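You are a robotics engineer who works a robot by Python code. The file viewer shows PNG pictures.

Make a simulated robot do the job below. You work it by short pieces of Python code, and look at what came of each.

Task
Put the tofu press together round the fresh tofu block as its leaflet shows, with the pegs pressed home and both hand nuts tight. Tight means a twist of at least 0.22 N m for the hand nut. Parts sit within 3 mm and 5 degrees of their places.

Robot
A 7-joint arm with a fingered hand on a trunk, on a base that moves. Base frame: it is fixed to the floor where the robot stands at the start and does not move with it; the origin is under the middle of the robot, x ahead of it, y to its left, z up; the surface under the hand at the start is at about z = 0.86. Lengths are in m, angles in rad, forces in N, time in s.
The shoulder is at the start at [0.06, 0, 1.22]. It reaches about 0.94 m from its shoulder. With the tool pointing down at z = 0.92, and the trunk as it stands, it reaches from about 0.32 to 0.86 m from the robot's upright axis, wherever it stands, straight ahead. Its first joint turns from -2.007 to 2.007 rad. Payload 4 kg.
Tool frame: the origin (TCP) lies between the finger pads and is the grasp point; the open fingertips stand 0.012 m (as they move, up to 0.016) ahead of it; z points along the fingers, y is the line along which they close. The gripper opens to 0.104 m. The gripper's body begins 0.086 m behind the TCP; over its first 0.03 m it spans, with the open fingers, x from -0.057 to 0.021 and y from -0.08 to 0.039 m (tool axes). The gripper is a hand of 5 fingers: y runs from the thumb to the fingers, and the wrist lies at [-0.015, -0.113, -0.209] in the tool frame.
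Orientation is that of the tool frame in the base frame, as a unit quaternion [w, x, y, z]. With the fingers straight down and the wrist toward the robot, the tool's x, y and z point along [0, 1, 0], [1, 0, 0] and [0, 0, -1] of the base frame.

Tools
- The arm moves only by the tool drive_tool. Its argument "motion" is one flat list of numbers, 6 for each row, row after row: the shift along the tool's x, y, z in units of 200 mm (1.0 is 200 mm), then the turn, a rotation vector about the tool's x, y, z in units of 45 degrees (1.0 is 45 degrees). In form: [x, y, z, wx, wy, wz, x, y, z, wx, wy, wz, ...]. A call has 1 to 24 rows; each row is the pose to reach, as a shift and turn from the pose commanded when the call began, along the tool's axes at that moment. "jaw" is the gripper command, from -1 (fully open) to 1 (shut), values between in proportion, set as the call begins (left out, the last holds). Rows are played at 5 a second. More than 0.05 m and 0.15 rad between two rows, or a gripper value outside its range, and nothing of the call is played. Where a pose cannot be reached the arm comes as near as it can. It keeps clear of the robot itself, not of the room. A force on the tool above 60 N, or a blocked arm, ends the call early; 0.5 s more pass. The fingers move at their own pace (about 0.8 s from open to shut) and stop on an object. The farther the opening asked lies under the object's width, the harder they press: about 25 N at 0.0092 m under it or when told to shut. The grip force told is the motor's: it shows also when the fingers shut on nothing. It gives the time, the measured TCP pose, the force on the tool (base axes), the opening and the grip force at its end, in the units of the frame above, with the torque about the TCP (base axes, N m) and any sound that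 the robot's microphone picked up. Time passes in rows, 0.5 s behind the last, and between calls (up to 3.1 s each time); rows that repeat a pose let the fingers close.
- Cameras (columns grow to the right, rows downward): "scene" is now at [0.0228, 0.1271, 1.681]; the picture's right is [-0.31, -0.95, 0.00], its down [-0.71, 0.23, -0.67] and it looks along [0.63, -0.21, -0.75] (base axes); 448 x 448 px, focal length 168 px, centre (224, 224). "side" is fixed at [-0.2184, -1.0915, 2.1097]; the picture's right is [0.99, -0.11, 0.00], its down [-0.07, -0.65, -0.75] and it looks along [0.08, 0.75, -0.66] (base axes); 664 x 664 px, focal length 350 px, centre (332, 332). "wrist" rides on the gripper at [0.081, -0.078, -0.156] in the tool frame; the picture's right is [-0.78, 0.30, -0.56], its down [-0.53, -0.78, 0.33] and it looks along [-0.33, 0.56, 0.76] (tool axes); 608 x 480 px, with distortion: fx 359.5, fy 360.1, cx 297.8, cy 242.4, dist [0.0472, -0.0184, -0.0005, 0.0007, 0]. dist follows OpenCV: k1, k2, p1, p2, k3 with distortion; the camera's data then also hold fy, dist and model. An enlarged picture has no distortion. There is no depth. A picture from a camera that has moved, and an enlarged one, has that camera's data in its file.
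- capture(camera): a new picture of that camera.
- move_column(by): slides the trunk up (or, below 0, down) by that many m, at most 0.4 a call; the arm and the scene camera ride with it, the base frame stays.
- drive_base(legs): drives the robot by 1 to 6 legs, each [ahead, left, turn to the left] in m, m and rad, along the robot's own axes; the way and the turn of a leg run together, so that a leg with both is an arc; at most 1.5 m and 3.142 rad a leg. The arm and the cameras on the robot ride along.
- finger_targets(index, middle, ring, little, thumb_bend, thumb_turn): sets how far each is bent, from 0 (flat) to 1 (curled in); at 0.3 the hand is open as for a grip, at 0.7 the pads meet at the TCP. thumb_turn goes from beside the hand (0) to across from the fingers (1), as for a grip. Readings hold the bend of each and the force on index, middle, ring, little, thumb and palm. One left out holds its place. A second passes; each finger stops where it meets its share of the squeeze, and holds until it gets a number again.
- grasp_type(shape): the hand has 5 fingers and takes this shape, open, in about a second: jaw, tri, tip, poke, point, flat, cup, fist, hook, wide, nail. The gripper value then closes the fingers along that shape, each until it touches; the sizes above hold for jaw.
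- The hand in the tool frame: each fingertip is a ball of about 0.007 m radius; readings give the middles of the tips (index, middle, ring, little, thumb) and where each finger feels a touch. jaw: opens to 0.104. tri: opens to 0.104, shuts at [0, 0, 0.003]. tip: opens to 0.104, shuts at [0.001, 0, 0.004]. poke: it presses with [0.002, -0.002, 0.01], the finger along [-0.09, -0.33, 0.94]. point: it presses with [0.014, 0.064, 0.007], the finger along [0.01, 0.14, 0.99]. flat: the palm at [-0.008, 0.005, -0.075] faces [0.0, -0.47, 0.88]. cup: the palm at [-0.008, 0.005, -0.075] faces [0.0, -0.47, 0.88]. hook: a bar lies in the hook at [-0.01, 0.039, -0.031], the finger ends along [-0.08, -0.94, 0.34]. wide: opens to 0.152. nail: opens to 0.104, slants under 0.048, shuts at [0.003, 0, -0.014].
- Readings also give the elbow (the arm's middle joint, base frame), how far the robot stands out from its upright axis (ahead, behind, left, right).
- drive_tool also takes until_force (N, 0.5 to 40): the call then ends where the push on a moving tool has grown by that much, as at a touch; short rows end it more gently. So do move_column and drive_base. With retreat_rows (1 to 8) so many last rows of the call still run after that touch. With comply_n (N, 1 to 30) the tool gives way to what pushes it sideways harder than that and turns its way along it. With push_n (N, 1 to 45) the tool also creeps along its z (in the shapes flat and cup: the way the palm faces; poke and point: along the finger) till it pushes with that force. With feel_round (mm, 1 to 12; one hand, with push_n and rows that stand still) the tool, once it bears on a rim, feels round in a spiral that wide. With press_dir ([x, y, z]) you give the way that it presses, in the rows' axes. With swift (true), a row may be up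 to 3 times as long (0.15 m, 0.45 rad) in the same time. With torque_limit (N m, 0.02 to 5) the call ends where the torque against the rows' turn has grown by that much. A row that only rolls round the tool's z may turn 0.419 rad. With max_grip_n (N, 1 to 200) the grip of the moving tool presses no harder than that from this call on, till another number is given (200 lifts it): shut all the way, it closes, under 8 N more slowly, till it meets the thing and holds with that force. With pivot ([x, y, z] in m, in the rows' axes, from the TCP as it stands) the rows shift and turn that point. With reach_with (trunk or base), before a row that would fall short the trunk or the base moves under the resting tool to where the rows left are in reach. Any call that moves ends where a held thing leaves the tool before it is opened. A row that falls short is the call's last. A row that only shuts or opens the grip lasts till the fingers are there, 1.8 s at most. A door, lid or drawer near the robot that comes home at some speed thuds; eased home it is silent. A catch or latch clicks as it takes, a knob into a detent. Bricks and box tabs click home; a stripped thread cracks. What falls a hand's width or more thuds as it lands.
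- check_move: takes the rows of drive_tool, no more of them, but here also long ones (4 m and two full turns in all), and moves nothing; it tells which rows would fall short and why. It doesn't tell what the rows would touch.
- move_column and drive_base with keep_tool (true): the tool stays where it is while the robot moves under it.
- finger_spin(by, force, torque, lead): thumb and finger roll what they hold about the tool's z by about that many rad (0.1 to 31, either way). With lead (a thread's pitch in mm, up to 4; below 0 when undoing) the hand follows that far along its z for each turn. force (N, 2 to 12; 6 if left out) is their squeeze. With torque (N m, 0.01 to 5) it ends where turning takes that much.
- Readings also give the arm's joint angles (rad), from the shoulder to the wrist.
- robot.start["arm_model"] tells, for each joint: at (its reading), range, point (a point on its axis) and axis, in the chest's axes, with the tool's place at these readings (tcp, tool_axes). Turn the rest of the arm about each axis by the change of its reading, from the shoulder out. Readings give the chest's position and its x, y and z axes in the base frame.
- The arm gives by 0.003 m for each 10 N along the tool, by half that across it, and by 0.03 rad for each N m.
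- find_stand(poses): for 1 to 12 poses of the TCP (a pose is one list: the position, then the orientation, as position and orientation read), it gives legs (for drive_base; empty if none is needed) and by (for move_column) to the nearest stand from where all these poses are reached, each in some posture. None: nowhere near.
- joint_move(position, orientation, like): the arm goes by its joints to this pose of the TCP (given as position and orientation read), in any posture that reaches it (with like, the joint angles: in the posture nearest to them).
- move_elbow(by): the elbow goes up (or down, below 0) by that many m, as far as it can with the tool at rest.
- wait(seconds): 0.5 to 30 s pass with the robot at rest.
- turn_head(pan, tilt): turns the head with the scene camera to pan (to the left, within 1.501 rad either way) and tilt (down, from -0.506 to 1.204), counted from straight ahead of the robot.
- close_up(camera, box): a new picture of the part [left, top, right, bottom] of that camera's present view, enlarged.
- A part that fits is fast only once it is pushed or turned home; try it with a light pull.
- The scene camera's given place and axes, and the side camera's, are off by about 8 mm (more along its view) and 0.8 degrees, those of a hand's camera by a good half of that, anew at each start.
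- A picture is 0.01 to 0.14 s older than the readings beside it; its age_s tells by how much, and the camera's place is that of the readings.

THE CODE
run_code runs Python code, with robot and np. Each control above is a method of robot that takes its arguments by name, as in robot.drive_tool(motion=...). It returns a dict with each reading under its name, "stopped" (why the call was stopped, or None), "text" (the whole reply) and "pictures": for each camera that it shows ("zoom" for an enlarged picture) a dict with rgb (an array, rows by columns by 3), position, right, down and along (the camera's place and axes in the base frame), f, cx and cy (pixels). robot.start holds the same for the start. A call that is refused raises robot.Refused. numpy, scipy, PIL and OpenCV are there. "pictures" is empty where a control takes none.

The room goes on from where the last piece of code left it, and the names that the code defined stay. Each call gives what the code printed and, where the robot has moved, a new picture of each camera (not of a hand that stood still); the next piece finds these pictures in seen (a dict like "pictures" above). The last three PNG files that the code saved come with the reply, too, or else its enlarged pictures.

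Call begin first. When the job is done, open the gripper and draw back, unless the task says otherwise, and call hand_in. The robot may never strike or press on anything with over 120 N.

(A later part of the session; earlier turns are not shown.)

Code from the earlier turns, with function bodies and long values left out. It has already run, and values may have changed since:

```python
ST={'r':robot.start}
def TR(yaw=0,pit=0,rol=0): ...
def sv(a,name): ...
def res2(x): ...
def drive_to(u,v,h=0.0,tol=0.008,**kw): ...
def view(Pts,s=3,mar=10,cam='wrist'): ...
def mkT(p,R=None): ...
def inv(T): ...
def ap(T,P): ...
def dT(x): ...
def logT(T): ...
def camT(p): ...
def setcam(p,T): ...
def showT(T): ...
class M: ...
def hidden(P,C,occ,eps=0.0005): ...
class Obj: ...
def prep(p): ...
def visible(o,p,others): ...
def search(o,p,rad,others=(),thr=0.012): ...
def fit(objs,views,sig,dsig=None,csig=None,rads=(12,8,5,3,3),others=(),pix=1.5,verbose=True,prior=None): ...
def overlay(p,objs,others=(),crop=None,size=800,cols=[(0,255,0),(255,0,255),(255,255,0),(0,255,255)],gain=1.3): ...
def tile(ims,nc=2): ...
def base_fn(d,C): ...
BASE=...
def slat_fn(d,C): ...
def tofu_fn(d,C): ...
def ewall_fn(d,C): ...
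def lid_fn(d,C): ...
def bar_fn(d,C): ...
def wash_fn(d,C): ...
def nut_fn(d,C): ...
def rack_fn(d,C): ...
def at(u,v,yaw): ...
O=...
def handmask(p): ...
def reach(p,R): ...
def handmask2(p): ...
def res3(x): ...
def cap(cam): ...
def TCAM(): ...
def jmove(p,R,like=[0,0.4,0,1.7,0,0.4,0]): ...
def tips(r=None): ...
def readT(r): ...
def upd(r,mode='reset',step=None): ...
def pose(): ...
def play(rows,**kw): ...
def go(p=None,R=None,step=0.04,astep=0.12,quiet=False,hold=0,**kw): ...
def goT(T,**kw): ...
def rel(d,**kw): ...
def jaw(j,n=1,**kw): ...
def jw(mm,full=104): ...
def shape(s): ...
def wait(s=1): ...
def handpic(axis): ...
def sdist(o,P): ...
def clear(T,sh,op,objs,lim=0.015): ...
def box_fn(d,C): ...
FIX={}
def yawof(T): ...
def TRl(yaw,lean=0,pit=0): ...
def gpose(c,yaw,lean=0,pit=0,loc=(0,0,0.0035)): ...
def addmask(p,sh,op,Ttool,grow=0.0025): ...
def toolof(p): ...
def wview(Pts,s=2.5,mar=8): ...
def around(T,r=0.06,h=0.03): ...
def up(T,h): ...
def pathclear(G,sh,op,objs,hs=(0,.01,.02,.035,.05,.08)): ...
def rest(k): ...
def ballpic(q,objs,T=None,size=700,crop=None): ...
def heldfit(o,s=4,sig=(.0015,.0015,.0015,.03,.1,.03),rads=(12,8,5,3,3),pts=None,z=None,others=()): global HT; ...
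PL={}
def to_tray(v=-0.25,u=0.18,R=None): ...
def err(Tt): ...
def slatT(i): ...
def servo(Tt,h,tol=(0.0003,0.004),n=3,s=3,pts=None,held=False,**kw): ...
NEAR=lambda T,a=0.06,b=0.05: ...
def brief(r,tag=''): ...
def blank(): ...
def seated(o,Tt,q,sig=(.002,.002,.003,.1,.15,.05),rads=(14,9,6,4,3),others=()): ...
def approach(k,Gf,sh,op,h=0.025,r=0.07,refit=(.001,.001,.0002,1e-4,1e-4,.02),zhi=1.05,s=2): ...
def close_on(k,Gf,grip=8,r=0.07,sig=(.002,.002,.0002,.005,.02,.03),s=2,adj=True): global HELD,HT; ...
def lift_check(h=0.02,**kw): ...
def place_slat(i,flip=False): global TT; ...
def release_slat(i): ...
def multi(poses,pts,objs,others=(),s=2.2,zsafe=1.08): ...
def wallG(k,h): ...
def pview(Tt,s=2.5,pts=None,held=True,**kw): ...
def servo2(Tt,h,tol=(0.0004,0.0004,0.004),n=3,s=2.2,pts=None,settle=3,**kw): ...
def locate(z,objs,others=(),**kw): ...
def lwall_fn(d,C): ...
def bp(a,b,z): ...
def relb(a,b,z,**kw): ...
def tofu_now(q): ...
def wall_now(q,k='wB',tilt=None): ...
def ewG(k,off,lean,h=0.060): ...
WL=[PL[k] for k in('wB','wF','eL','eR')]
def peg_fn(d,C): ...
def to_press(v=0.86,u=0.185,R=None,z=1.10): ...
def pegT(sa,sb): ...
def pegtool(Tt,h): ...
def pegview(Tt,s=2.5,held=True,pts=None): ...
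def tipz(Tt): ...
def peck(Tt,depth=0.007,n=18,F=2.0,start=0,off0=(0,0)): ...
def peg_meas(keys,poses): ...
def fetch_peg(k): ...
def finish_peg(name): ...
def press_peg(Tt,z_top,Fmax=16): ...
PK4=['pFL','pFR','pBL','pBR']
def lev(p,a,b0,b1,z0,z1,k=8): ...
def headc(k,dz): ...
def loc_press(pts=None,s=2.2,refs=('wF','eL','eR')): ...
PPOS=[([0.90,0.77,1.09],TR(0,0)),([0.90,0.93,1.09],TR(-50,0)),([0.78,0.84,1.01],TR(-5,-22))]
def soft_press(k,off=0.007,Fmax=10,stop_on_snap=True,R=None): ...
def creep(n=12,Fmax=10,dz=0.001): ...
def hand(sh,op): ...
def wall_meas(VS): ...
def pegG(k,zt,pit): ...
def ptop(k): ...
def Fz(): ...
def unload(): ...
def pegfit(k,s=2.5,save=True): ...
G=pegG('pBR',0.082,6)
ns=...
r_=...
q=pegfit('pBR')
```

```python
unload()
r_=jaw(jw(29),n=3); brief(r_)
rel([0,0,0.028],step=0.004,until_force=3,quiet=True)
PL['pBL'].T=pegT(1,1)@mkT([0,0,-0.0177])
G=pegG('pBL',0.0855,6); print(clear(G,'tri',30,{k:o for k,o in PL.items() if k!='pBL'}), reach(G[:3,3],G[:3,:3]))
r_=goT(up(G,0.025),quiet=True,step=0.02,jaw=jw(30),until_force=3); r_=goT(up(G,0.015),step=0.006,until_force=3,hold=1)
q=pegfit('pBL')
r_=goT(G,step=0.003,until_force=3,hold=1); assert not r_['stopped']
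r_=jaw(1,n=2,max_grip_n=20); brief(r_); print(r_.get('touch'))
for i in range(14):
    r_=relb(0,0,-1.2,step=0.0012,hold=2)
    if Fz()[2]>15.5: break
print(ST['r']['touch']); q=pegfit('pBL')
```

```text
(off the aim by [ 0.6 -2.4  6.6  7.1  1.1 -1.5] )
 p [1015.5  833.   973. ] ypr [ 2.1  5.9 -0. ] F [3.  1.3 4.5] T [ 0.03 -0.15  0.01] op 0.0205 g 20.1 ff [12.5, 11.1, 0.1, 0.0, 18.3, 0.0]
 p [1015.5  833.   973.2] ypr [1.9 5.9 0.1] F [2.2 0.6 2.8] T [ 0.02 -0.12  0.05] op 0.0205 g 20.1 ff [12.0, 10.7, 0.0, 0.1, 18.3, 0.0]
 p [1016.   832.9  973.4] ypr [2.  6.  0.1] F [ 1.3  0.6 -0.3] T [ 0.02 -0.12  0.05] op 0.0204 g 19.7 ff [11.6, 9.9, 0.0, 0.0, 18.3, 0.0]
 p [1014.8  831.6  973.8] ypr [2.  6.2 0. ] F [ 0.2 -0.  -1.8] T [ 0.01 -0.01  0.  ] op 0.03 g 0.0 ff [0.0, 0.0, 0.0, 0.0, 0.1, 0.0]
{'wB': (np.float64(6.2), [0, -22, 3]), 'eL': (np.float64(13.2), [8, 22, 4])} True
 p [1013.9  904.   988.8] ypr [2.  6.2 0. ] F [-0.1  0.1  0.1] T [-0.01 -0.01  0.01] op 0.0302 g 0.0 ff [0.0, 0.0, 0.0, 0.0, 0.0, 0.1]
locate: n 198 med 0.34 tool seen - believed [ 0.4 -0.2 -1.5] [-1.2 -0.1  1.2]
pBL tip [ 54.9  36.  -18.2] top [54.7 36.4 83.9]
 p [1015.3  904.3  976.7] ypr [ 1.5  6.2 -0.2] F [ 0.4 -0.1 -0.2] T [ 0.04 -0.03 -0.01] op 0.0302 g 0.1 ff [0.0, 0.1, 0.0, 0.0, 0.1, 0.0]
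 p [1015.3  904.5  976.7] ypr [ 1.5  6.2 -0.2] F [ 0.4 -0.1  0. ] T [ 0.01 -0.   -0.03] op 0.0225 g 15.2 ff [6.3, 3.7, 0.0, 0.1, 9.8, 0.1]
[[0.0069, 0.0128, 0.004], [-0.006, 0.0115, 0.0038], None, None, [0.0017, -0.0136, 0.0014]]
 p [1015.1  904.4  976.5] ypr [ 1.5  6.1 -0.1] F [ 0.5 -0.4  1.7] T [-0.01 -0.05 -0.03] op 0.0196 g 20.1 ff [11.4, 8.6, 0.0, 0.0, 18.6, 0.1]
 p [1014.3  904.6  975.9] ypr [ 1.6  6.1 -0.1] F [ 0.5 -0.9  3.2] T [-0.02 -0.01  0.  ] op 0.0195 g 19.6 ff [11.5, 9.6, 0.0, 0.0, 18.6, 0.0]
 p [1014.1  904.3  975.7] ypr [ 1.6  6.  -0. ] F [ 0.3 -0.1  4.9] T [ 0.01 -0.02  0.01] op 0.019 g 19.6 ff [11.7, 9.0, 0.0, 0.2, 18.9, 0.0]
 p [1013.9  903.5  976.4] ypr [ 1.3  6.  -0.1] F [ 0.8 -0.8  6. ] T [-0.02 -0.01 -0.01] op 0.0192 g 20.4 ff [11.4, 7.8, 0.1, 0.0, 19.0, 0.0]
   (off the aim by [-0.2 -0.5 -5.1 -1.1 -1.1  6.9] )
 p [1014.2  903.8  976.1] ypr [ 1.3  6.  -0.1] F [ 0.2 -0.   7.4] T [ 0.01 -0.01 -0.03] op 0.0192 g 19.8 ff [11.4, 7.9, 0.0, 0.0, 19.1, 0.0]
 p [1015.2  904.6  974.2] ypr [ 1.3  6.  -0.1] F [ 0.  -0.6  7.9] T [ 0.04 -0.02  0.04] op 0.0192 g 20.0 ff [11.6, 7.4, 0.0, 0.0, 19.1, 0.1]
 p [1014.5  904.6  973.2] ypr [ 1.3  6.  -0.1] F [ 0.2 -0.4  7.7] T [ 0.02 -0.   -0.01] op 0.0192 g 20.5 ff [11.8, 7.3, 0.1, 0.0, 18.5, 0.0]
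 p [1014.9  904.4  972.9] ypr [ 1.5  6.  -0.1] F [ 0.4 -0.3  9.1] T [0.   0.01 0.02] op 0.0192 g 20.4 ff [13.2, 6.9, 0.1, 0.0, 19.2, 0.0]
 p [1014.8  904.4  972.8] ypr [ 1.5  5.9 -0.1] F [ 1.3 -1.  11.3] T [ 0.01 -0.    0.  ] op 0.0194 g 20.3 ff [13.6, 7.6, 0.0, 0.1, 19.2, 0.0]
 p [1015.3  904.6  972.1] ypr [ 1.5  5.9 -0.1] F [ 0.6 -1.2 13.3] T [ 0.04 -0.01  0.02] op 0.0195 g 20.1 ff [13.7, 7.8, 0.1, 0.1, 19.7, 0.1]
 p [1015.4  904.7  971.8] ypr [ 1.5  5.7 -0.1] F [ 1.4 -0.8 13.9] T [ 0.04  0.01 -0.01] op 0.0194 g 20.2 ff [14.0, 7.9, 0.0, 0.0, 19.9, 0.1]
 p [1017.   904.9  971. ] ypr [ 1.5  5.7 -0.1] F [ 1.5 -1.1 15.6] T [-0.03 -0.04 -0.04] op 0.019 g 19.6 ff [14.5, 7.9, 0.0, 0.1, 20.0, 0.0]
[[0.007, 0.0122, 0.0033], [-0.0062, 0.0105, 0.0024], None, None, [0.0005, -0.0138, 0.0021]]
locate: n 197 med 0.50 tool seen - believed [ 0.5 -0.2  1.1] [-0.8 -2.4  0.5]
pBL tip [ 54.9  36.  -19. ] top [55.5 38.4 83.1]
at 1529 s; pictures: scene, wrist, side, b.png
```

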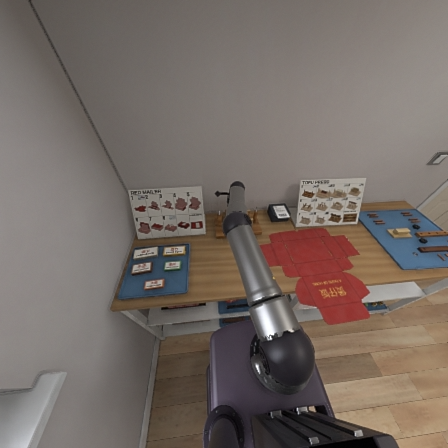

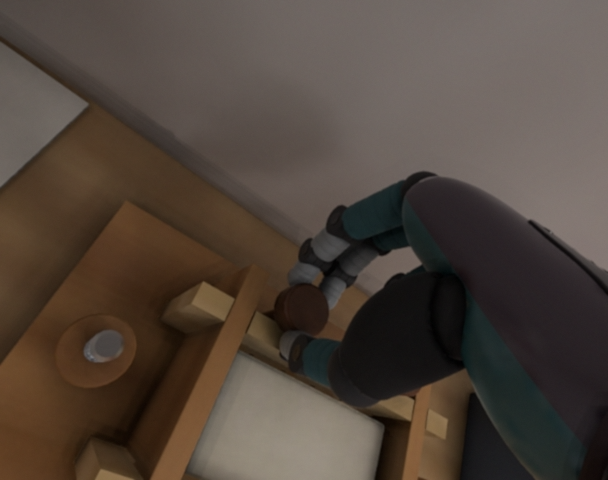

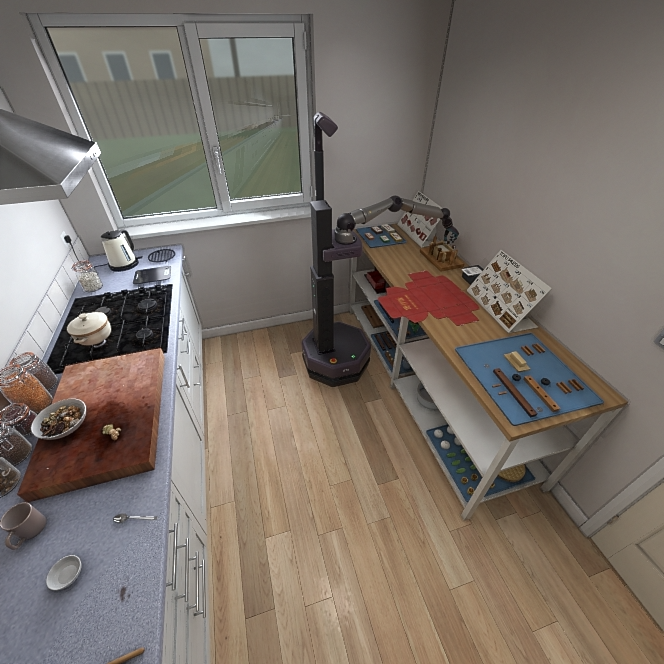

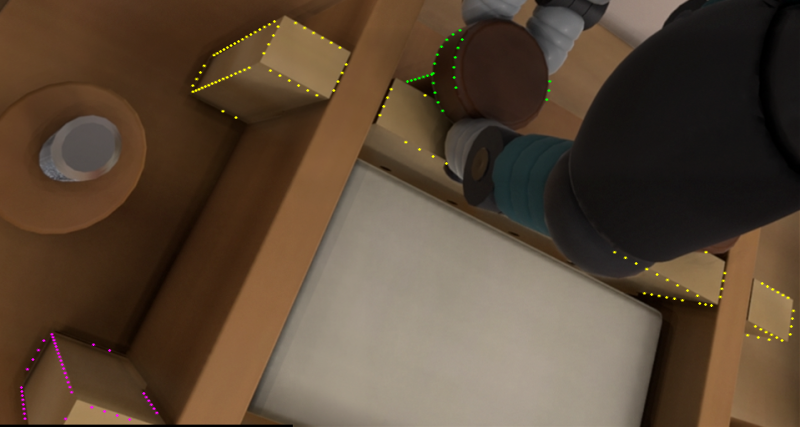

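```python
unload()
r_=jaw(jw(29),n=3); brief(r_)
rel([0,0,0.03],step=0.004,until_force=3,quiet=True)
PL['pBL'].T=pegT(1,1)@mkT([0,0,-0.019]);PL['pBR'].T=pegT(1,-1)@mkT([0,0,-0.019])
go([0.96,0.88,1.09],TR(0,3),quiet=True)
VS=peg_meas(PK4,PPOS[:2]+[([0.82,0.84,1.03],TR(-5,-12))]); wall_meas(VS)
for k in ['eL','eR','tofu']:
    fit(PL[k],VS,(.0005,.0005,.0005,.01,.01,.005),rads=(6,4,3),others=[BASE]+list(PL.values()),verbose=False); print(k,showT(inv(BASE.T)@PL[k].T),PL[k].dims)
sv(tile([overlay(v,[PL[k] for k in PK4],others=list(PL.values()),size=600) for v in VS],3),'a.png')
sv(tile([overlay(v,WL,others=list(PL.values()),size=600) for v in VS],3),'b.png'); print(ST['r']['joint angles'],ST['r']['elbow'])
```

```text
(off the aim by [ 2.  -0.8  6.3  4.4  0.4  2.6] )
 p [1014.9  905.8  971.8] ypr [ 1.3  6.  -0.1] F [ 1.9 -0.8  4.9] T [-0.02 -0.09 -0.05] op 0.0189 g 19.8 ff [14.0, 7.1, 0.0, 0.1, 17.8, 0.0]
 p [1014.5  905.4  972.1] ypr [ 1.3  6.1 -0.1] F [2.  0.9 1.3] T [ 0.01 -0.11 -0.03] op 0.0189 g 20.3 ff [14.7, 6.5, 0.0, 0.1, 17.2, 0.1]
 p [1015.1  905.5  972.3] ypr [ 1.4  6.1 -0.1] F [0.4 0.5 0.3] T [-0.   -0.07  0.01] op 0.0189 g 20.2 ff [14.2, 6.9, 0.1, 0.0, 17.2, 0.0]
 p [1014.8  905.4  972.2] ypr [ 1.5  6.3 -0.1] F [ 0.3  0.1 -0.2] T [-0.04  0.03  0.01] op 0.0298 g 0.1 ff [0.0, 0.0, 0.1, 0.0, 0.0, 0.0]
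locate: n 563 med 0.40 tool seen - believed [-0.3  0.4 -0.9] [-0.4 -0.4  1.4]
NOT in reach [0.9, 0.93, 1.09] would fall short: row 2, 3 (row 2: joint 7 at its end (1 is at the shoulder); short by 0.013 m and 0.07 rad; another posture of the arm reaches the last pose; with reach_with the robot looks for a place from which the rows are in reach)
fingertips at the last pose, as now bent (base frame): [[0.748, 1.063, 1.088], [0.737, 1.05, 1.087], [0.704, 1.055, 1.146], [0.696, 1.047, 1.153], [0.708, 1.085, 1
locate: n 546 med 0.51 tool seen - believed [0.5 0.2 0.3] [ 1.  -2.1 -1.3]
pFL tip [-55.3  35.5 -18.9] top [-56.4  36.1  83.1]
pFR tip [-55.8 -36.  -18.1] top [-55.5 -36.8  83.9]
pBL tip [ 54.9  36.4 -18.9] top [55.1 37.7 83.2]
pBR tip [ 55.  -36.2 -18.6] top [ 55.3 -36.8  83.4]
wF p [-39.6   0.4  -5.7] ypr [ 0.08 -0.34  0.24]
wB p [39.8 -0.1 -5.5] ypr [ 0.03 -0.55  0.04]
eL p [-0.6 65.7  1.5] ypr [-89.94   0.04   0.05] {'el': np.float64(0.13544921602197899), 'eh': np.float64(0.06877170360448878), 'et': np.float64(0.011800180693676617), 'en': np.float64(0.03946774167411177), 'enw': np.float64(0.013205031621879847), 'end': np.float64(0.034928932978638604)}
eR p [ -0.3 -66.    1.4] ypr [89.89  0.08 -0.11] {'el': np.float64(0.13544921602197899), 'eh': np.float64(0.06877170360448878), 'et': np.float64(0.011800180693676617), 'en': np.float64(0.03946774167411177), 'enw': np.float64(0.013205031621879847), 'end': np.float64(0.034928932978638604)}
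tofu p [-0.8 -0.5 10.9] ypr [-0.03 -0.17  0.05] {'tw': np.float64(0.05819000603173514), 'tl': np.float64(0.11238387505186472), 'th': 0.0425}
[-0.309, 0.726, -0.524, 1.861, -0.726, -0.347, 0.953] [0.2963, 1.0189, 1.4775]
at 1541 s; pictures: scene, wrist, side, a.png, b.png
```

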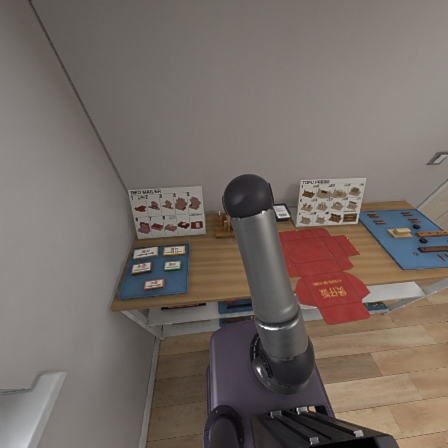

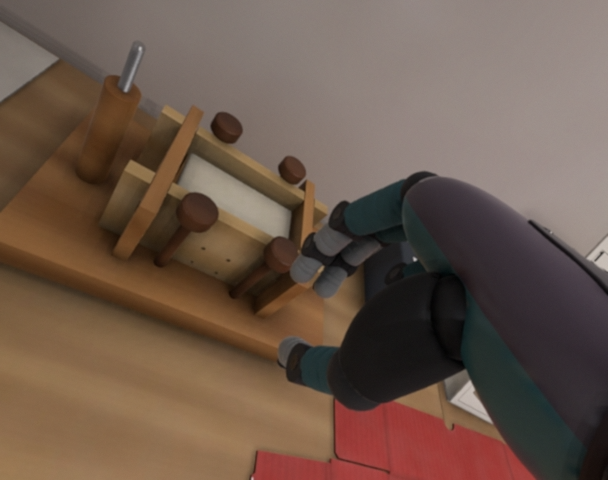

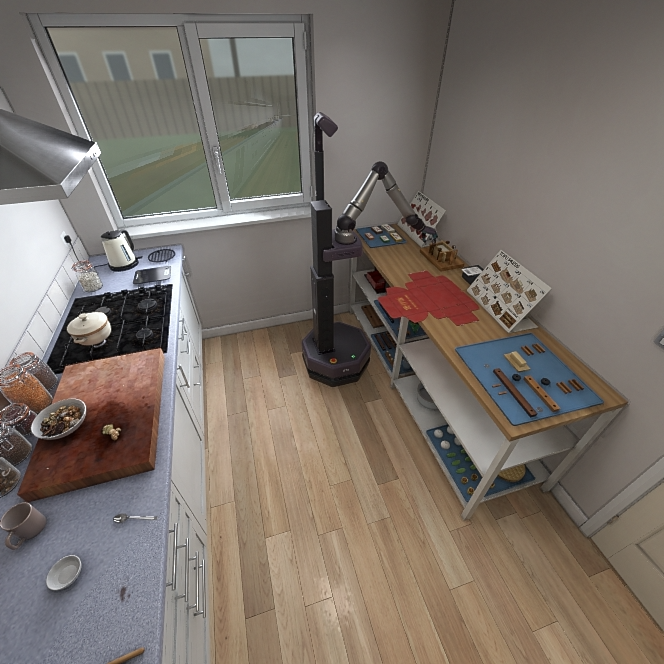

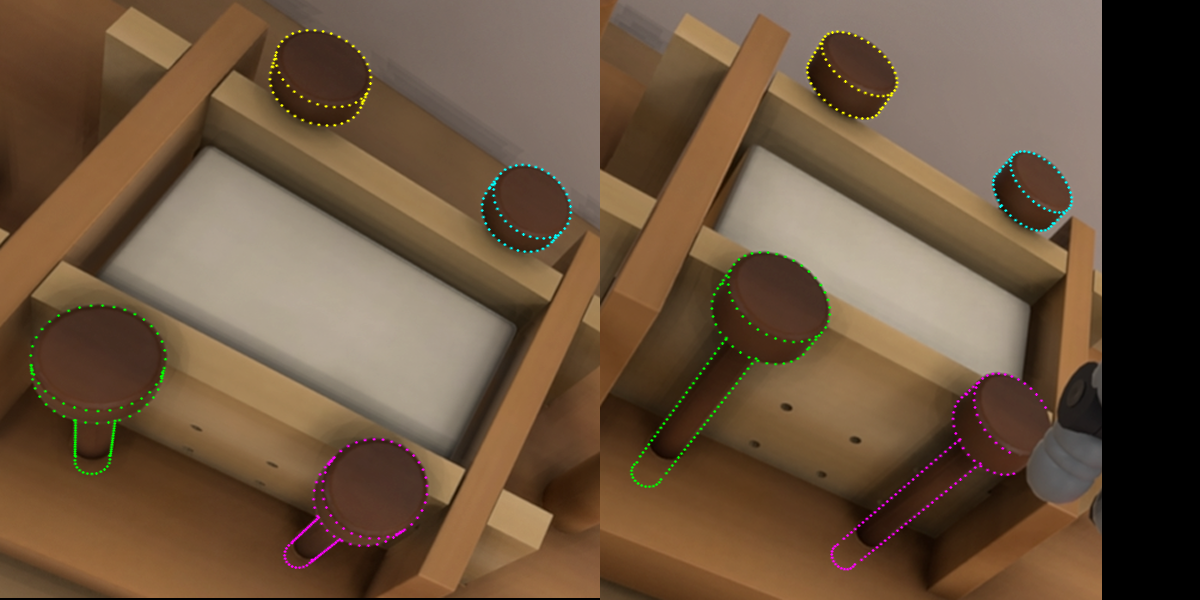

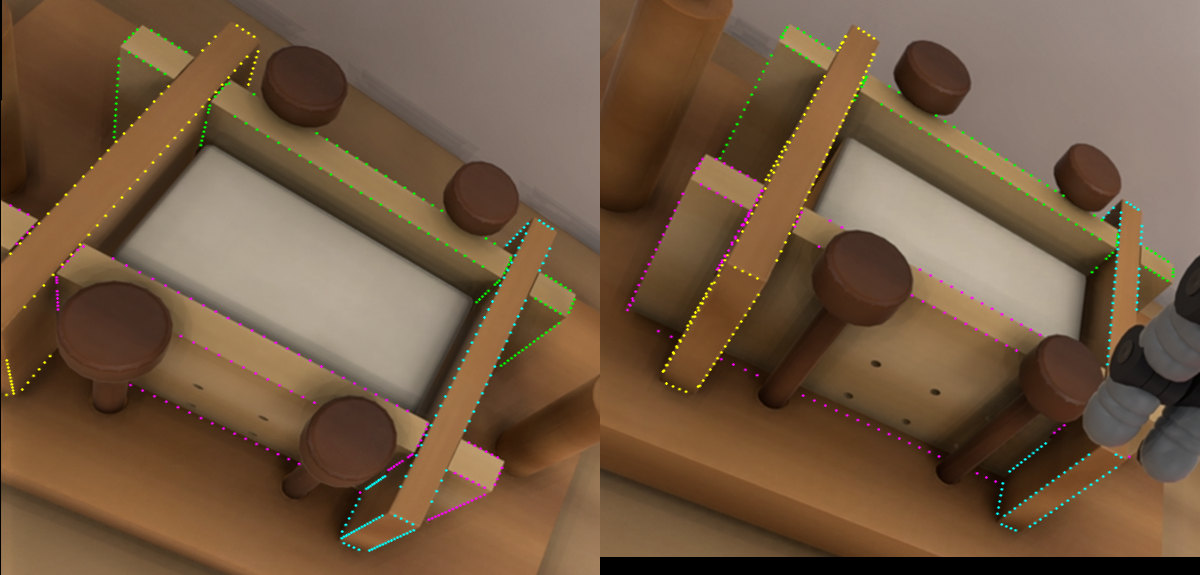

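```python
G=pegG('pFR',0.0855,-8)
r_=goT(up(G,0.04),quiet=True,step=0.02,jaw=jw(30),until_force=3); r_=goT(up(G,0.015),step=0.006,until_force=3,hold=1)
r_=goT(G,step=0.003,until_force=3,hold=1); assert not r_['stopped']
r_=jaw(1,n=4,max_grip_n=20); brief(r_); print(r_.get('touch'))
for i in range(14):
    F=Fz(); r_=rel([np.clip(F[0]*0.0003,-.0005,.0005),np.clip(F[1]*0.0003,-.0005,.0005),-0.0012],step=0.0015,hold=2)
    if Fz()[2]>15.5: break
print(ST['r']['touch'])
unload()
r_=jaw(jw(29),n=3); brief(r_)
rel([0,0,0.03],step=0.004,until_force=3,quiet=True)
VS=peg_meas(PK4,[PPOS[0],([0.90,0.91,1.09],TR(-35,0)),([0.82,0.84,1.03],TR(-5,-12))]); wall_meas(VS)
```

```text
p [904.3 826.2 991.6] ypr [ 1.8 -8.1  0.1] F [ 0.6 -0.1  0. ] T [0.02 0.01 0.01] op 0.0304 g 0.1 ff [0.0, 0.0, 0.0, 0.0, 0.0, 0.0]
 p [904.3 825.1 976.3] ypr [ 1.8 -8.1  0.1] F [-0.1 -0.3  0. ] T [-0.01 -0.02 -0.04] op 0.0304 g 0.0 ff [0.1, 0.0, 0.2, 0.0, 0.0, 0.0]
 p [904.3 825.  976.3] ypr [ 1.8 -8.1  0.1] F [-0.2 -0.2  0.3] T [-0.03 -0.05  0.  ] op 0.0196 g 16.9 ff [8.6, 7.1, 0.0, 0.0, 14.9, 0.1]
[[0.0074, 0.014, 0.0037], [-0.0058, 0.0118, 0.0043], None, None, [0.0008, -0.0136, 0.0024]]
 p [904.5 824.7 975.9] ypr [ 1.8 -8.1  0.1] F [-0.6  0.6  1.9] T [0.04 0.04 0.01] op 0.0195 g 20.0 ff [10.6, 7.3, 0.0, 0.1, 17.7, 0.0]
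 p [904.1 824.3 975.9] ypr [ 1.8 -8.1  0.2] F [ 0.2 -0.2  5.1] T [-0.   -0.01  0.02] op 0.0193 g 20.1 ff [10.9, 8.5, 0.0, 0.1, 18.3, 0.0]
 p [904.2 824.5 975.7] ypr [ 1.8 -8.1  0.2] F [-0.7  0.   6.8] T [-0.01  0.02  0.04] op 0.0193 g 19.8 ff [10.7, 8.6, 0.1, 0.2, 19.1, 0.0]
 p [904.4 824.7 975.4] ypr [ 1.8 -8.1  0.1] F [-0.4 -0.2  8.8] T [ 0.03  0.05 -0.01] op 0.0195 g 20.4 ff [10.8, 8.8, 0.0, 0.0, 19.8, 0.1]
 p [904.7 826.2 976.2] ypr [ 1.8 -8.3  0.1] F [-0.9 -0.9 10.9] T [0.04 0.04 0.01] op 0.0195 g 20.3 ff [11.1, 9.3, 0.0, 0.1, 20.3, 0.0]
   (off the aim by [ 0.3  1.2 -4.9 -3.1  2.3  0.2] )
 p [904.5 826.1 975.8] ypr [ 1.8 -8.3  0.2] F [-0.9  0.8 11.2] T [ 0.03  0.02 -0.03] op 0.0196 g 20.0 ff [11.7, 9.0, 0.0, 0.0, 21.0, 0.0]
 p [903.8 827.4 974.8] ypr [ 1.8 -8.3  0.2] F [-1.2 -0.4 12.8] T [ 0.    0.08 -0.05] op 0.0196 g 20.0 ff [12.0, 9.8, 0.0, 0.0, 21.8, 0.0]
 p [903.7 827.1 974.8] ypr [ 1.6 -8.4  0.2] F [-1.3 -1.1 14.8] T [-0.01  0.08 -0.08] op 0.0194 g 19.8 ff [13.0, 11.3, 0.0, 0.1, 20.6, 0.1]
 p [903.4 827.  974.5] ypr [ 1.7 -8.6  0.2] F [-0.6 -0.1 17. ] T [ 0.04  0.04 -0.05] op 0.0194 g 20.3 ff [13.5, 11.0, 0.1, 0.1, 21.3, 0.0]
[[0.0076, 0.0138, 0.0038], [-0.0058, 0.0126, 0.0032], None, None, [0.0005, -0.014, 0.0026]]
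   (off the aim by [-2.  -2.3  6.7  4.  -3.8 -1.3] )
 p [901.9 824.6 974.7] ypr [ 1.8 -8.2 -0. ] F [-0.5  0.3  5.9] T [-0.03  0.02 -0.02] op 0.0195 g 20.5 ff [11.9, 8.9, 0.0, 0.1, 18.8, 0.1]
 p [903.4 826.2 975.7] ypr [ 1.8 -7.9 -0.1] F [ 0.3 -0.6 -0.4] T [-0.02  0.01 -0.06] op 0.0182 g 20.2 ff [11.1, 8.4, 0.0, 0.1, 17.2, 0.0]
 p [902.2 826.  978.6] ypr [ 1.8 -8.1  0.1] F [-0.  -0.  -0.9] T [ 0.02 -0.01  0.01] op 0.0286 g 0.0 ff [0.1, 0.0, 0.1, 0.1, 0.1, 0.1]
locate: n 528 med 0.39 tool seen - believed [-0.4 -0.1 -0. ] [-0.1  0.4  0.7]
NOT in reach [0.9, 0.91, 1.09] would fall short: row 3 (row 3: joint 7 at its end (1 is at the shoulder); short by 0.03 m and 0.14 rad; another posture of the arm reaches the last pose; with reach_with the robot looks for a place from which the rows are in reach)
fingertips at the last pose, as now bent (base frame): [[0.752, 1.05, 1.087], [0.745, 1.035, 1.087], [0.712, 1.033, 1.146], [0.706, 1.023, 1.153], [0.708, 1.062, 1.088
locate: n 544 med 0.51 tool seen - believed [ 0.4 -0.9 -0.2] [-0.4  0.7 -1.8]
pFL tip [-55.4  35.4 -18.8] top [-56.3  36.   83.3]
pFR tip [-56.6 -35.5 -18.6] top [-58.1 -35.2  83.5]
pBL tip [ 54.8  36.4 -18.8] top [55.1 37.6 83.2]
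pBR tip [ 54.9 -36.1 -18.7] top [ 55.5 -36.8  83.3]
wF p [-39.5   0.5  -5.7] ypr [ 0.08 -1.36  0.24]
wB p [39.9 -0.1 -5.5] ypr [ 0.04 -0.51  0.04]
at 1571 s; pictures: scene, wrist, side, 2337_zoom.png, 2338_zoom.png, 2339_zoom.png
```

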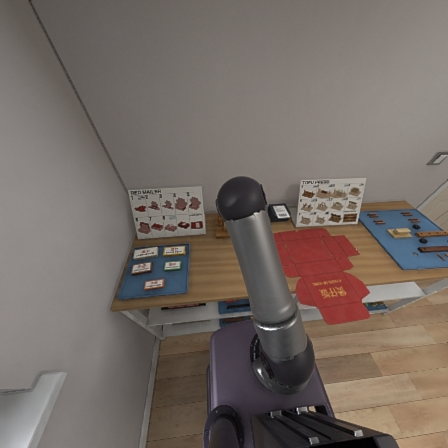

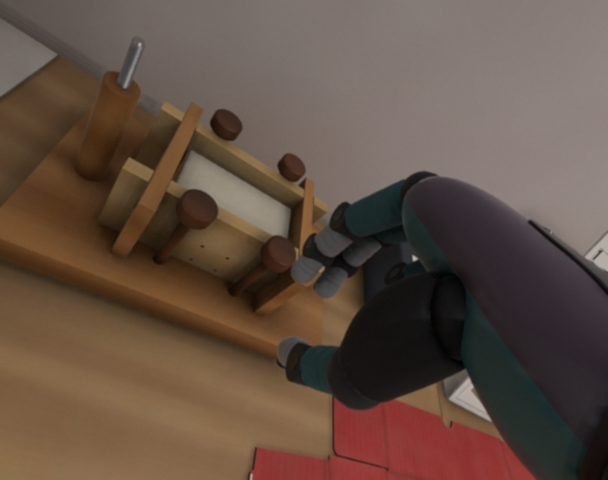

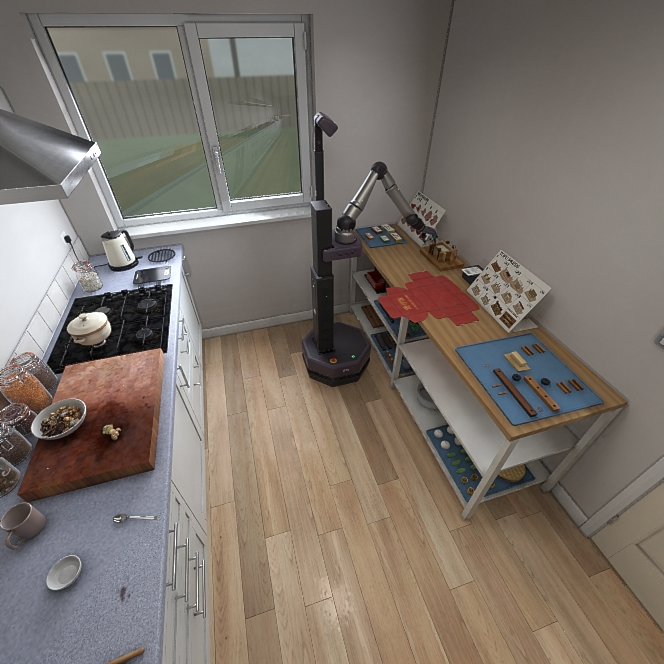

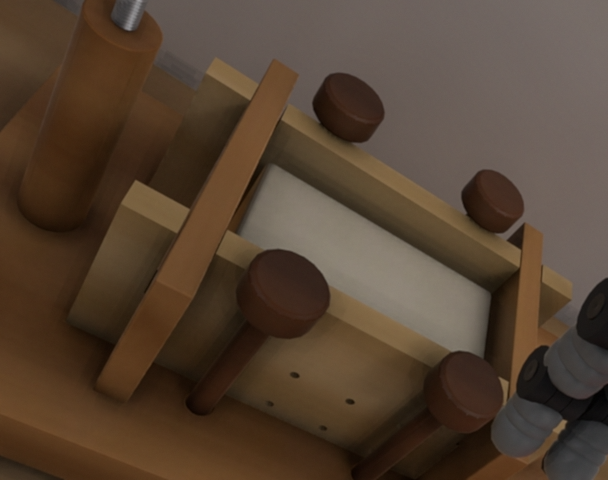

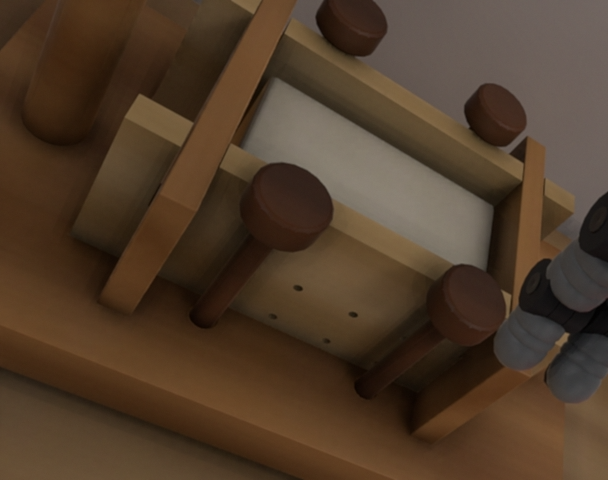

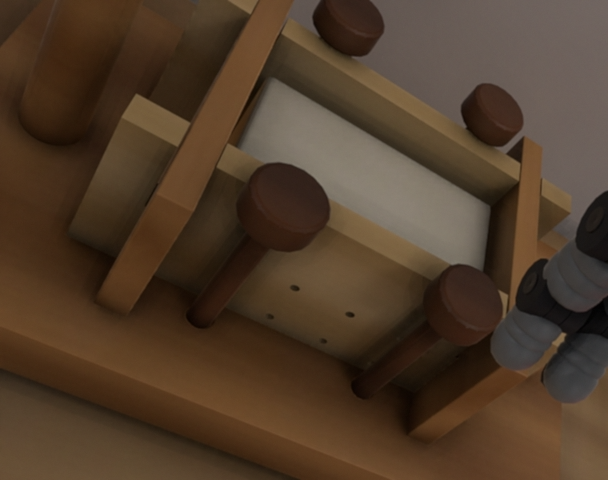

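```python
G=pegG('pFR',0.0855,-8)
r_=goT(up(G,0.04),quiet=True,step=0.02,jaw=jw(30),until_force=3); r_=goT(up(G,0.015),step=0.006,until_force=3,hold=1)
r_=goT(G,step=0.003,until_force=3,hold=1); assert not r_['stopped']
r_=jaw(1,n=5,max_grip_n=20); brief(r_); print(r_.get('touch'))
q=pegfit('pFR')
relb(1.2,-0.3,-1,step=0.001,hold=2); relb(1.2,-0.2,0,step=0.001,hold=2); relb(1.0,0,0,step=0.001,hold=2); q=pegfit('pFR')
```

```text
p [902.4 831.4 991.8] ypr [ 2.1 -8.1 -0.2] F [ 1.1 -0.1  0.7] T [ 0.04 -0.01  0.03] op 0.0286 g 0.0 ff [0.1, 0.0, 0.0, 0.1, 0.0, 0.0]
 p [902.1 829.7 976.2] ypr [ 2.1 -8.1 -0.2] F [ 0.5 -0.5  0.8] T [-0.02 -0.03 -0.03] op 0.0286 g 0.0 ff [0.1, 0.0, 0.0, 0.1, 0.0, 0.1]
 p [901.9 829.7 975.6] ypr [ 2.1 -8.1 -0.2] F [ 0.1 -0.3  0.2] T [0.01 0.01 0.04] op 0.019 g 20.2 ff [9.0, 7.8, 0.0, 0.1, 18.3, 0.0]
[[0.0067, 0.0123, 0.0043], [-0.007, 0.0128, 0.003], None, None, [0.0011, -0.0126, 0.0029]]
locate: n 286 med 0.55 tool seen - believed [-0.3  0.2  0.1] [-0.6 -0.5  2.7]
pFR tip [-56.5 -35.4 -18.8] top [-58.  -35.1  83.3]
 p [902.5 828.5 976.6] ypr [ 2.  -8.1 -0.2] F [-0.8 -0.1  1. ] T [-0.02  0.08  0.04] op 0.0191 g 20.1 ff [9.4, 7.8, 0.0, 0.0, 18.9, 0.1]
 p [904.6 829.4 976. ] ypr [ 2.  -8.1 -0.2] F [-1.6 -0.2  2.6] T [ 0.01  0.1  -0.01] op 0.019 g 20.2 ff [9.5, 7.7, 0.1, 0.0, 19.4, 0.0]
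 p [905.  829.4 976.1] ypr [ 2.  -8.1 -0.2] F [-2.2 -0.3  4.3] T [0.03 0.05 0.05] op 0.0183 g 19.5 ff [10.3, 7.9, 0.0, 0.0, 20.6, 0.0]
locate: n 281 med 0.56 tool seen - believed [-0.8 -0.1  0.5] [0.2 0.  0.9]
pFR tip [-56.5 -35.3 -18.2] top [-56.4 -35.2  83.9]
at 1583 s; pictures: scene, wrist, side, b.png
```

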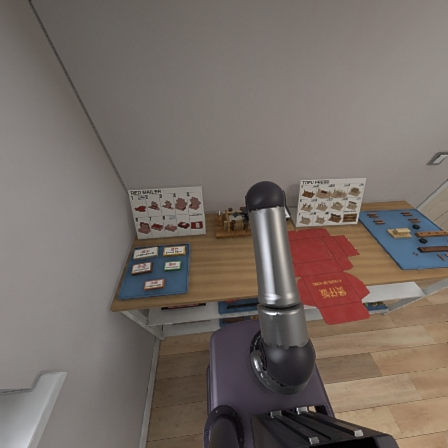

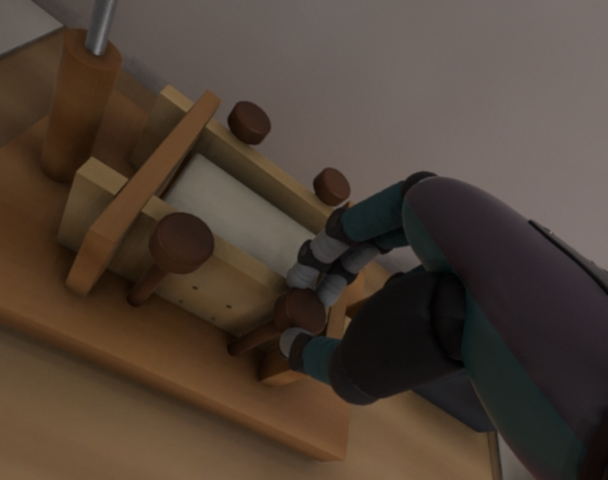

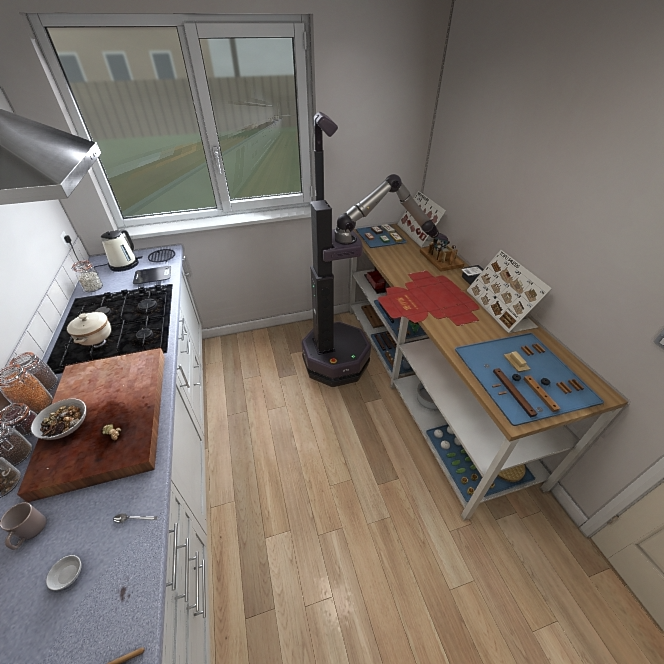

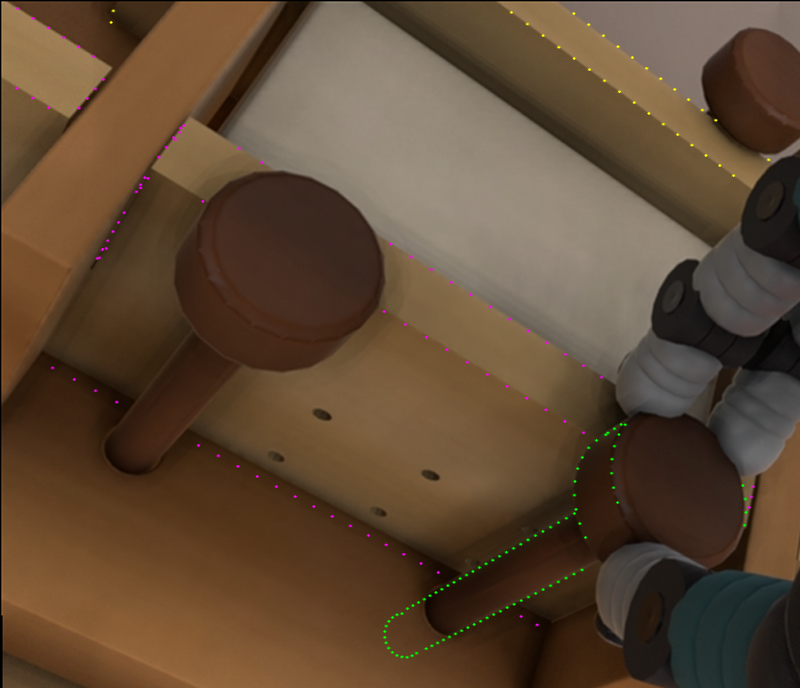

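```python
relb(1.1,0,1.5,step=0.001,hold=2)
r_=jaw(jw(29),n=3); brief(r_)
rel([0,0,0.03],step=0.004,until_force=3,quiet=True)
PL['pFR'].T=pegT(-1,-1)@mkT([0,0,-0.0187])
PPOS2=[PPOS[0],([0.90,0.90,1.09],TR(-20,0)),([0.82,0.84,1.03],TR(-5,-12))]
VS=peg_meas(PK4,PPOS2); wall_meas(VS)
sv(tile([overlay(v,[PL[k] for k in PK4],others=list(PL.values()),size=600) for v in VS],3),'a.png')
```

```text
p [905.2 830.3 976.8] ypr [ 2.  -8.  -0.3] F [-1.9 -0.2  1.5] T [0.01 0.11 0.02] op 0.0183 g 19.7 ff [11.4, 8.1, 0.1, 0.0, 20.3, 0.1]
 p [906.  829.4 976.4] ypr [ 1.8 -8.1 -0.2] F [-0.4 -0.1  0.1] T [ 0.01 -0.01 -0.03] op 0.03 g 0.1 ff [0.0, 0.0, 0.0, 0.1, 0.1, 0.0]
locate: n 504 med 0.32 tool seen - believed [0.7 0.1 0.5] [ 1.5 -0.2 -3.3]
locate: n 485 med 0.41 tool seen - believed [ 1.5 -1.   0.6] [ 1.  -2.1  1.2]
   (off the aim by [ 3.2 -4.   0.7  2.4 -0.6  0.4] )
locate: n 545 med 0.49 tool seen - believed [-0.1 -0.   0.5] [-0.4 -1.3 -1.2]
pFL tip [-55.3  35.4 -19.5] top [-55.9  36.   82.6]
pFR tip [-55.2 -36.3 -18.7] top [-55.1 -35.5  83.4]
pBL tip [ 54.7  36.4 -18.9] top [55.2 37.6 83.2]
pBR tip [ 54.8 -36.1 -18.8] top [ 55.5 -36.8  83.2]
wF p [-39.5   0.5  -5.8] ypr [ 0.08 -0.26  0.22]
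wB p [39.8 -0.2 -5.6] ypr [ 0.07 -0.46  0.05]
at 1594 s; pictures: scene, wrist, side, a.png
```

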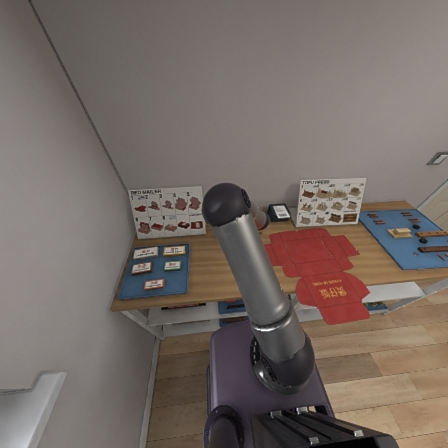

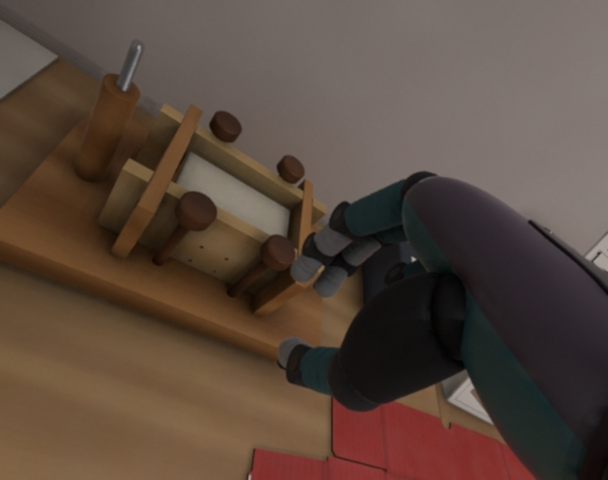

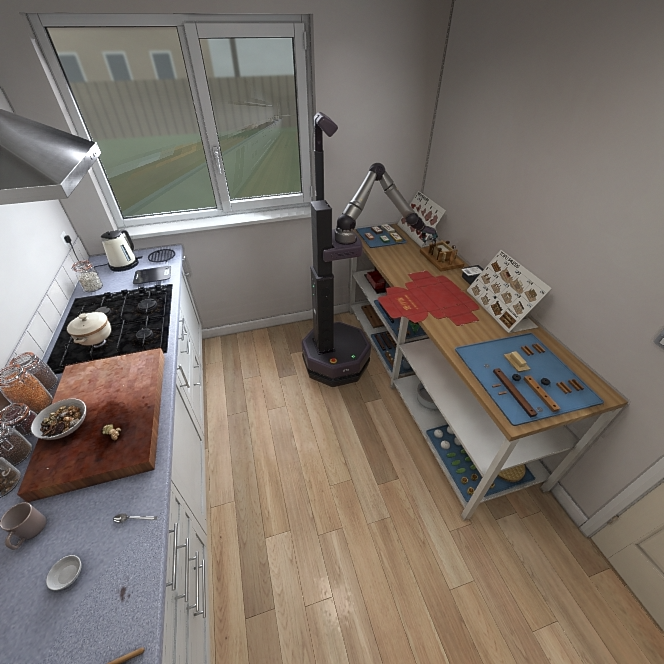

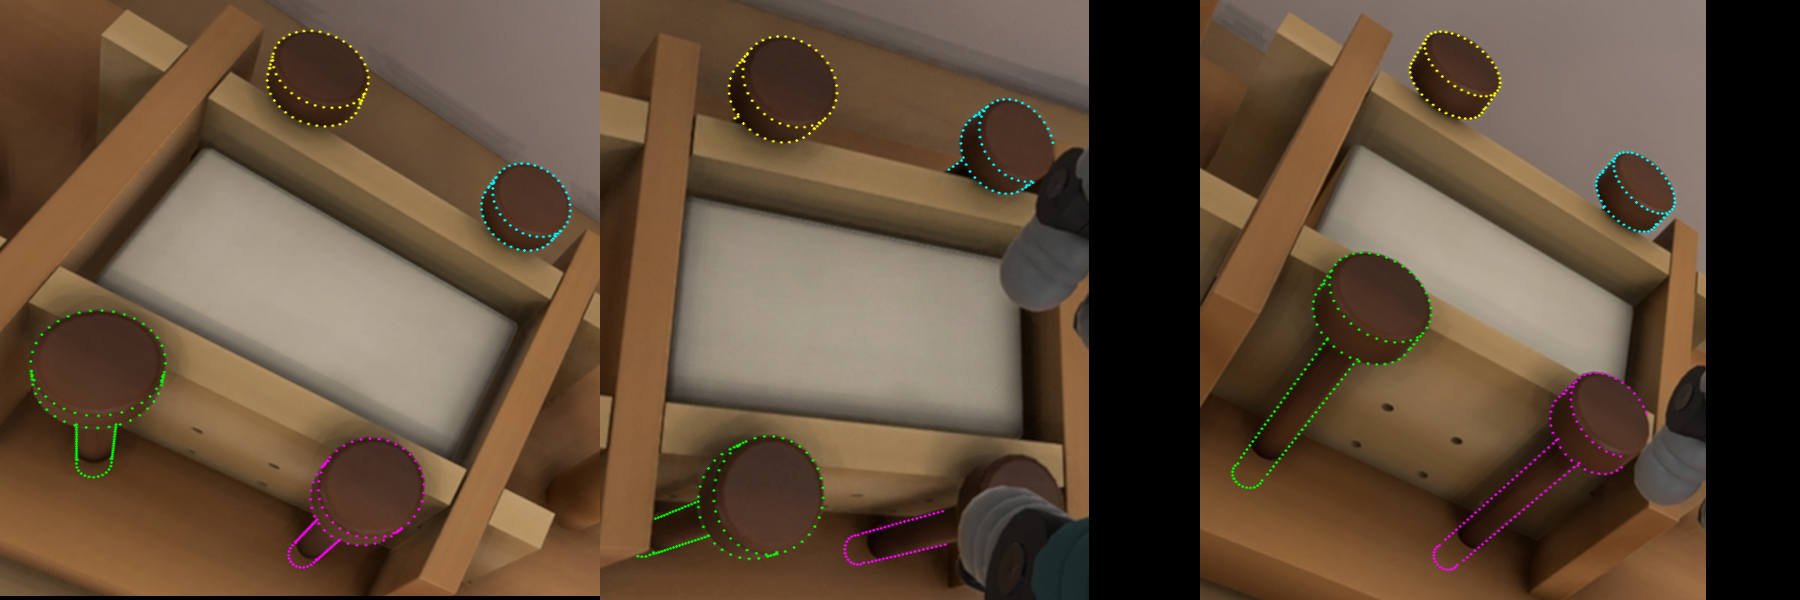

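```python
for k,o in O.items(): print(k,showT(o.T),o.dims)
print(FIX.keys())
to_tray(-0.17,0.18)
print(ST['r']['joint angles'],ST['r']['elbow'])
go([0.72,-0.2,1.06],TR(0,0),hold=1)
z=wview(np.vstack([around(O[k].T,0.08) for k in ['lid','nA','wA']]),2); q,dd=locate(z,list(O.values()),others=FIX.values())
sv(overlay(q,list(O.values()),size=1100),'a.png')
```

```text
lid p [ 791.3 -149.3  866.4] ypr [-2.54  0.   -0.  ] {'lw': np.float64(0.06524190303639414), 'll': np.float64(0.11737208937523408), 'lt': np.float64(0.009733102764032874), 'lh': np.float64(0.037843308203327354), 'hw': np.float64(0.025961311265107374), 'hl': np.float64(0.08008841103696479)}
bar p [ 656.3 -300.6  865.7] ypr [-2.02 -0.    0.  ] {'bw': np.float64(0.029827364089509305), 'bl': np.float64(0.2699169558041537), 'bh': np.float64(0.01639090170078502), 'by': np.float64(0.11489686689424908), 'br': np.float64(0.004690227366747039)}
rack p [ 763.7 -344.6  865.7] ypr [-1.73 -0.    0.  ] {'rw': np.float64(0.03012729584307048), 'rl': np.float64(0.1938602056000679), 'rh': np.float64(0.018834584738389178)}
wA p [ 641.8 -125.6  865.3] ypr [-0. -0.  0.] {'oR': np.float64(0.01189616411410581), 'or': np.float64(0.004255193954241648), 'ot': 0.0015}
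wB p [ 704.1 -411.8  865.3] ypr [0. 0. 0.] {'oR': np.float64(0.01189616411410581), 'or': np.float64(0.004255193954241648), 'ot': 0.0015}
nA p [ 717.9 -237.9  866.3] ypr [22.48 -0.   -0.  ] {'nf': np.float64(0.034723496593840816), 'nh': np.float64(0.019125738782188668), 'nr': np.float64(0.004234202610622806)}
nB p [ 827.7 -297.3  866.3] ypr [16.41 -0.   -0.  ] {'nf': np.float64(0.034723496593840816), 'nh': np.float64(0.019125738782188668), 'nr': np.float64(0.004234202610622806)}
dict_keys(['w1h-1', 'w1h1', 'w2h-1', 'w2h1', 'e1h-1', 'e1h1', 'e2h-1', 'e2h1', 'rimF', 'rimB', 'rimR', 'rimL'])
 p [ 709.5  880.  1120.2] ypr [-0.2  0.2 -0.1] F [ 0.7 -0.   0.5] T [0.01 0.01 0.02] op 0.03 g 0.0 ff [0.0, 0.1, 0.1, 0.1, 0.0, 0.1]
   J [0.096, 0.237, 0.063, 2.044, 0.03, 0.218, -0.066]
robot (array([ 0.1564, -0.1758,  1.2184]), np.float64(0.020924699528974244))
robot (array([ 0.1788, -0.1703,  1.2179]), np.float64(0.019927761499335617))
[0.098, 0.239, 0.065, 2.042, 0.031, 0.218, -0.068] [0.3479, -0.1208, 1.5562]
 p [ 720.4 -201.9 1060.3] ypr [-0.  -0.2 -0.3] F [-0.  -0.2 -0.1] T [-0.04 -0.03 -0.03] op 0.03 g 0.0 ff [0.1, 0.0, 0.0, 0.1, 0.0, 0.0]
locate: n 606 med 0.21 tool seen - believed [0.1 0.3 1.5] [-0.1 -0.3  2. ]
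at 1608 s; pictures: scene, wrist, side, a.png
```

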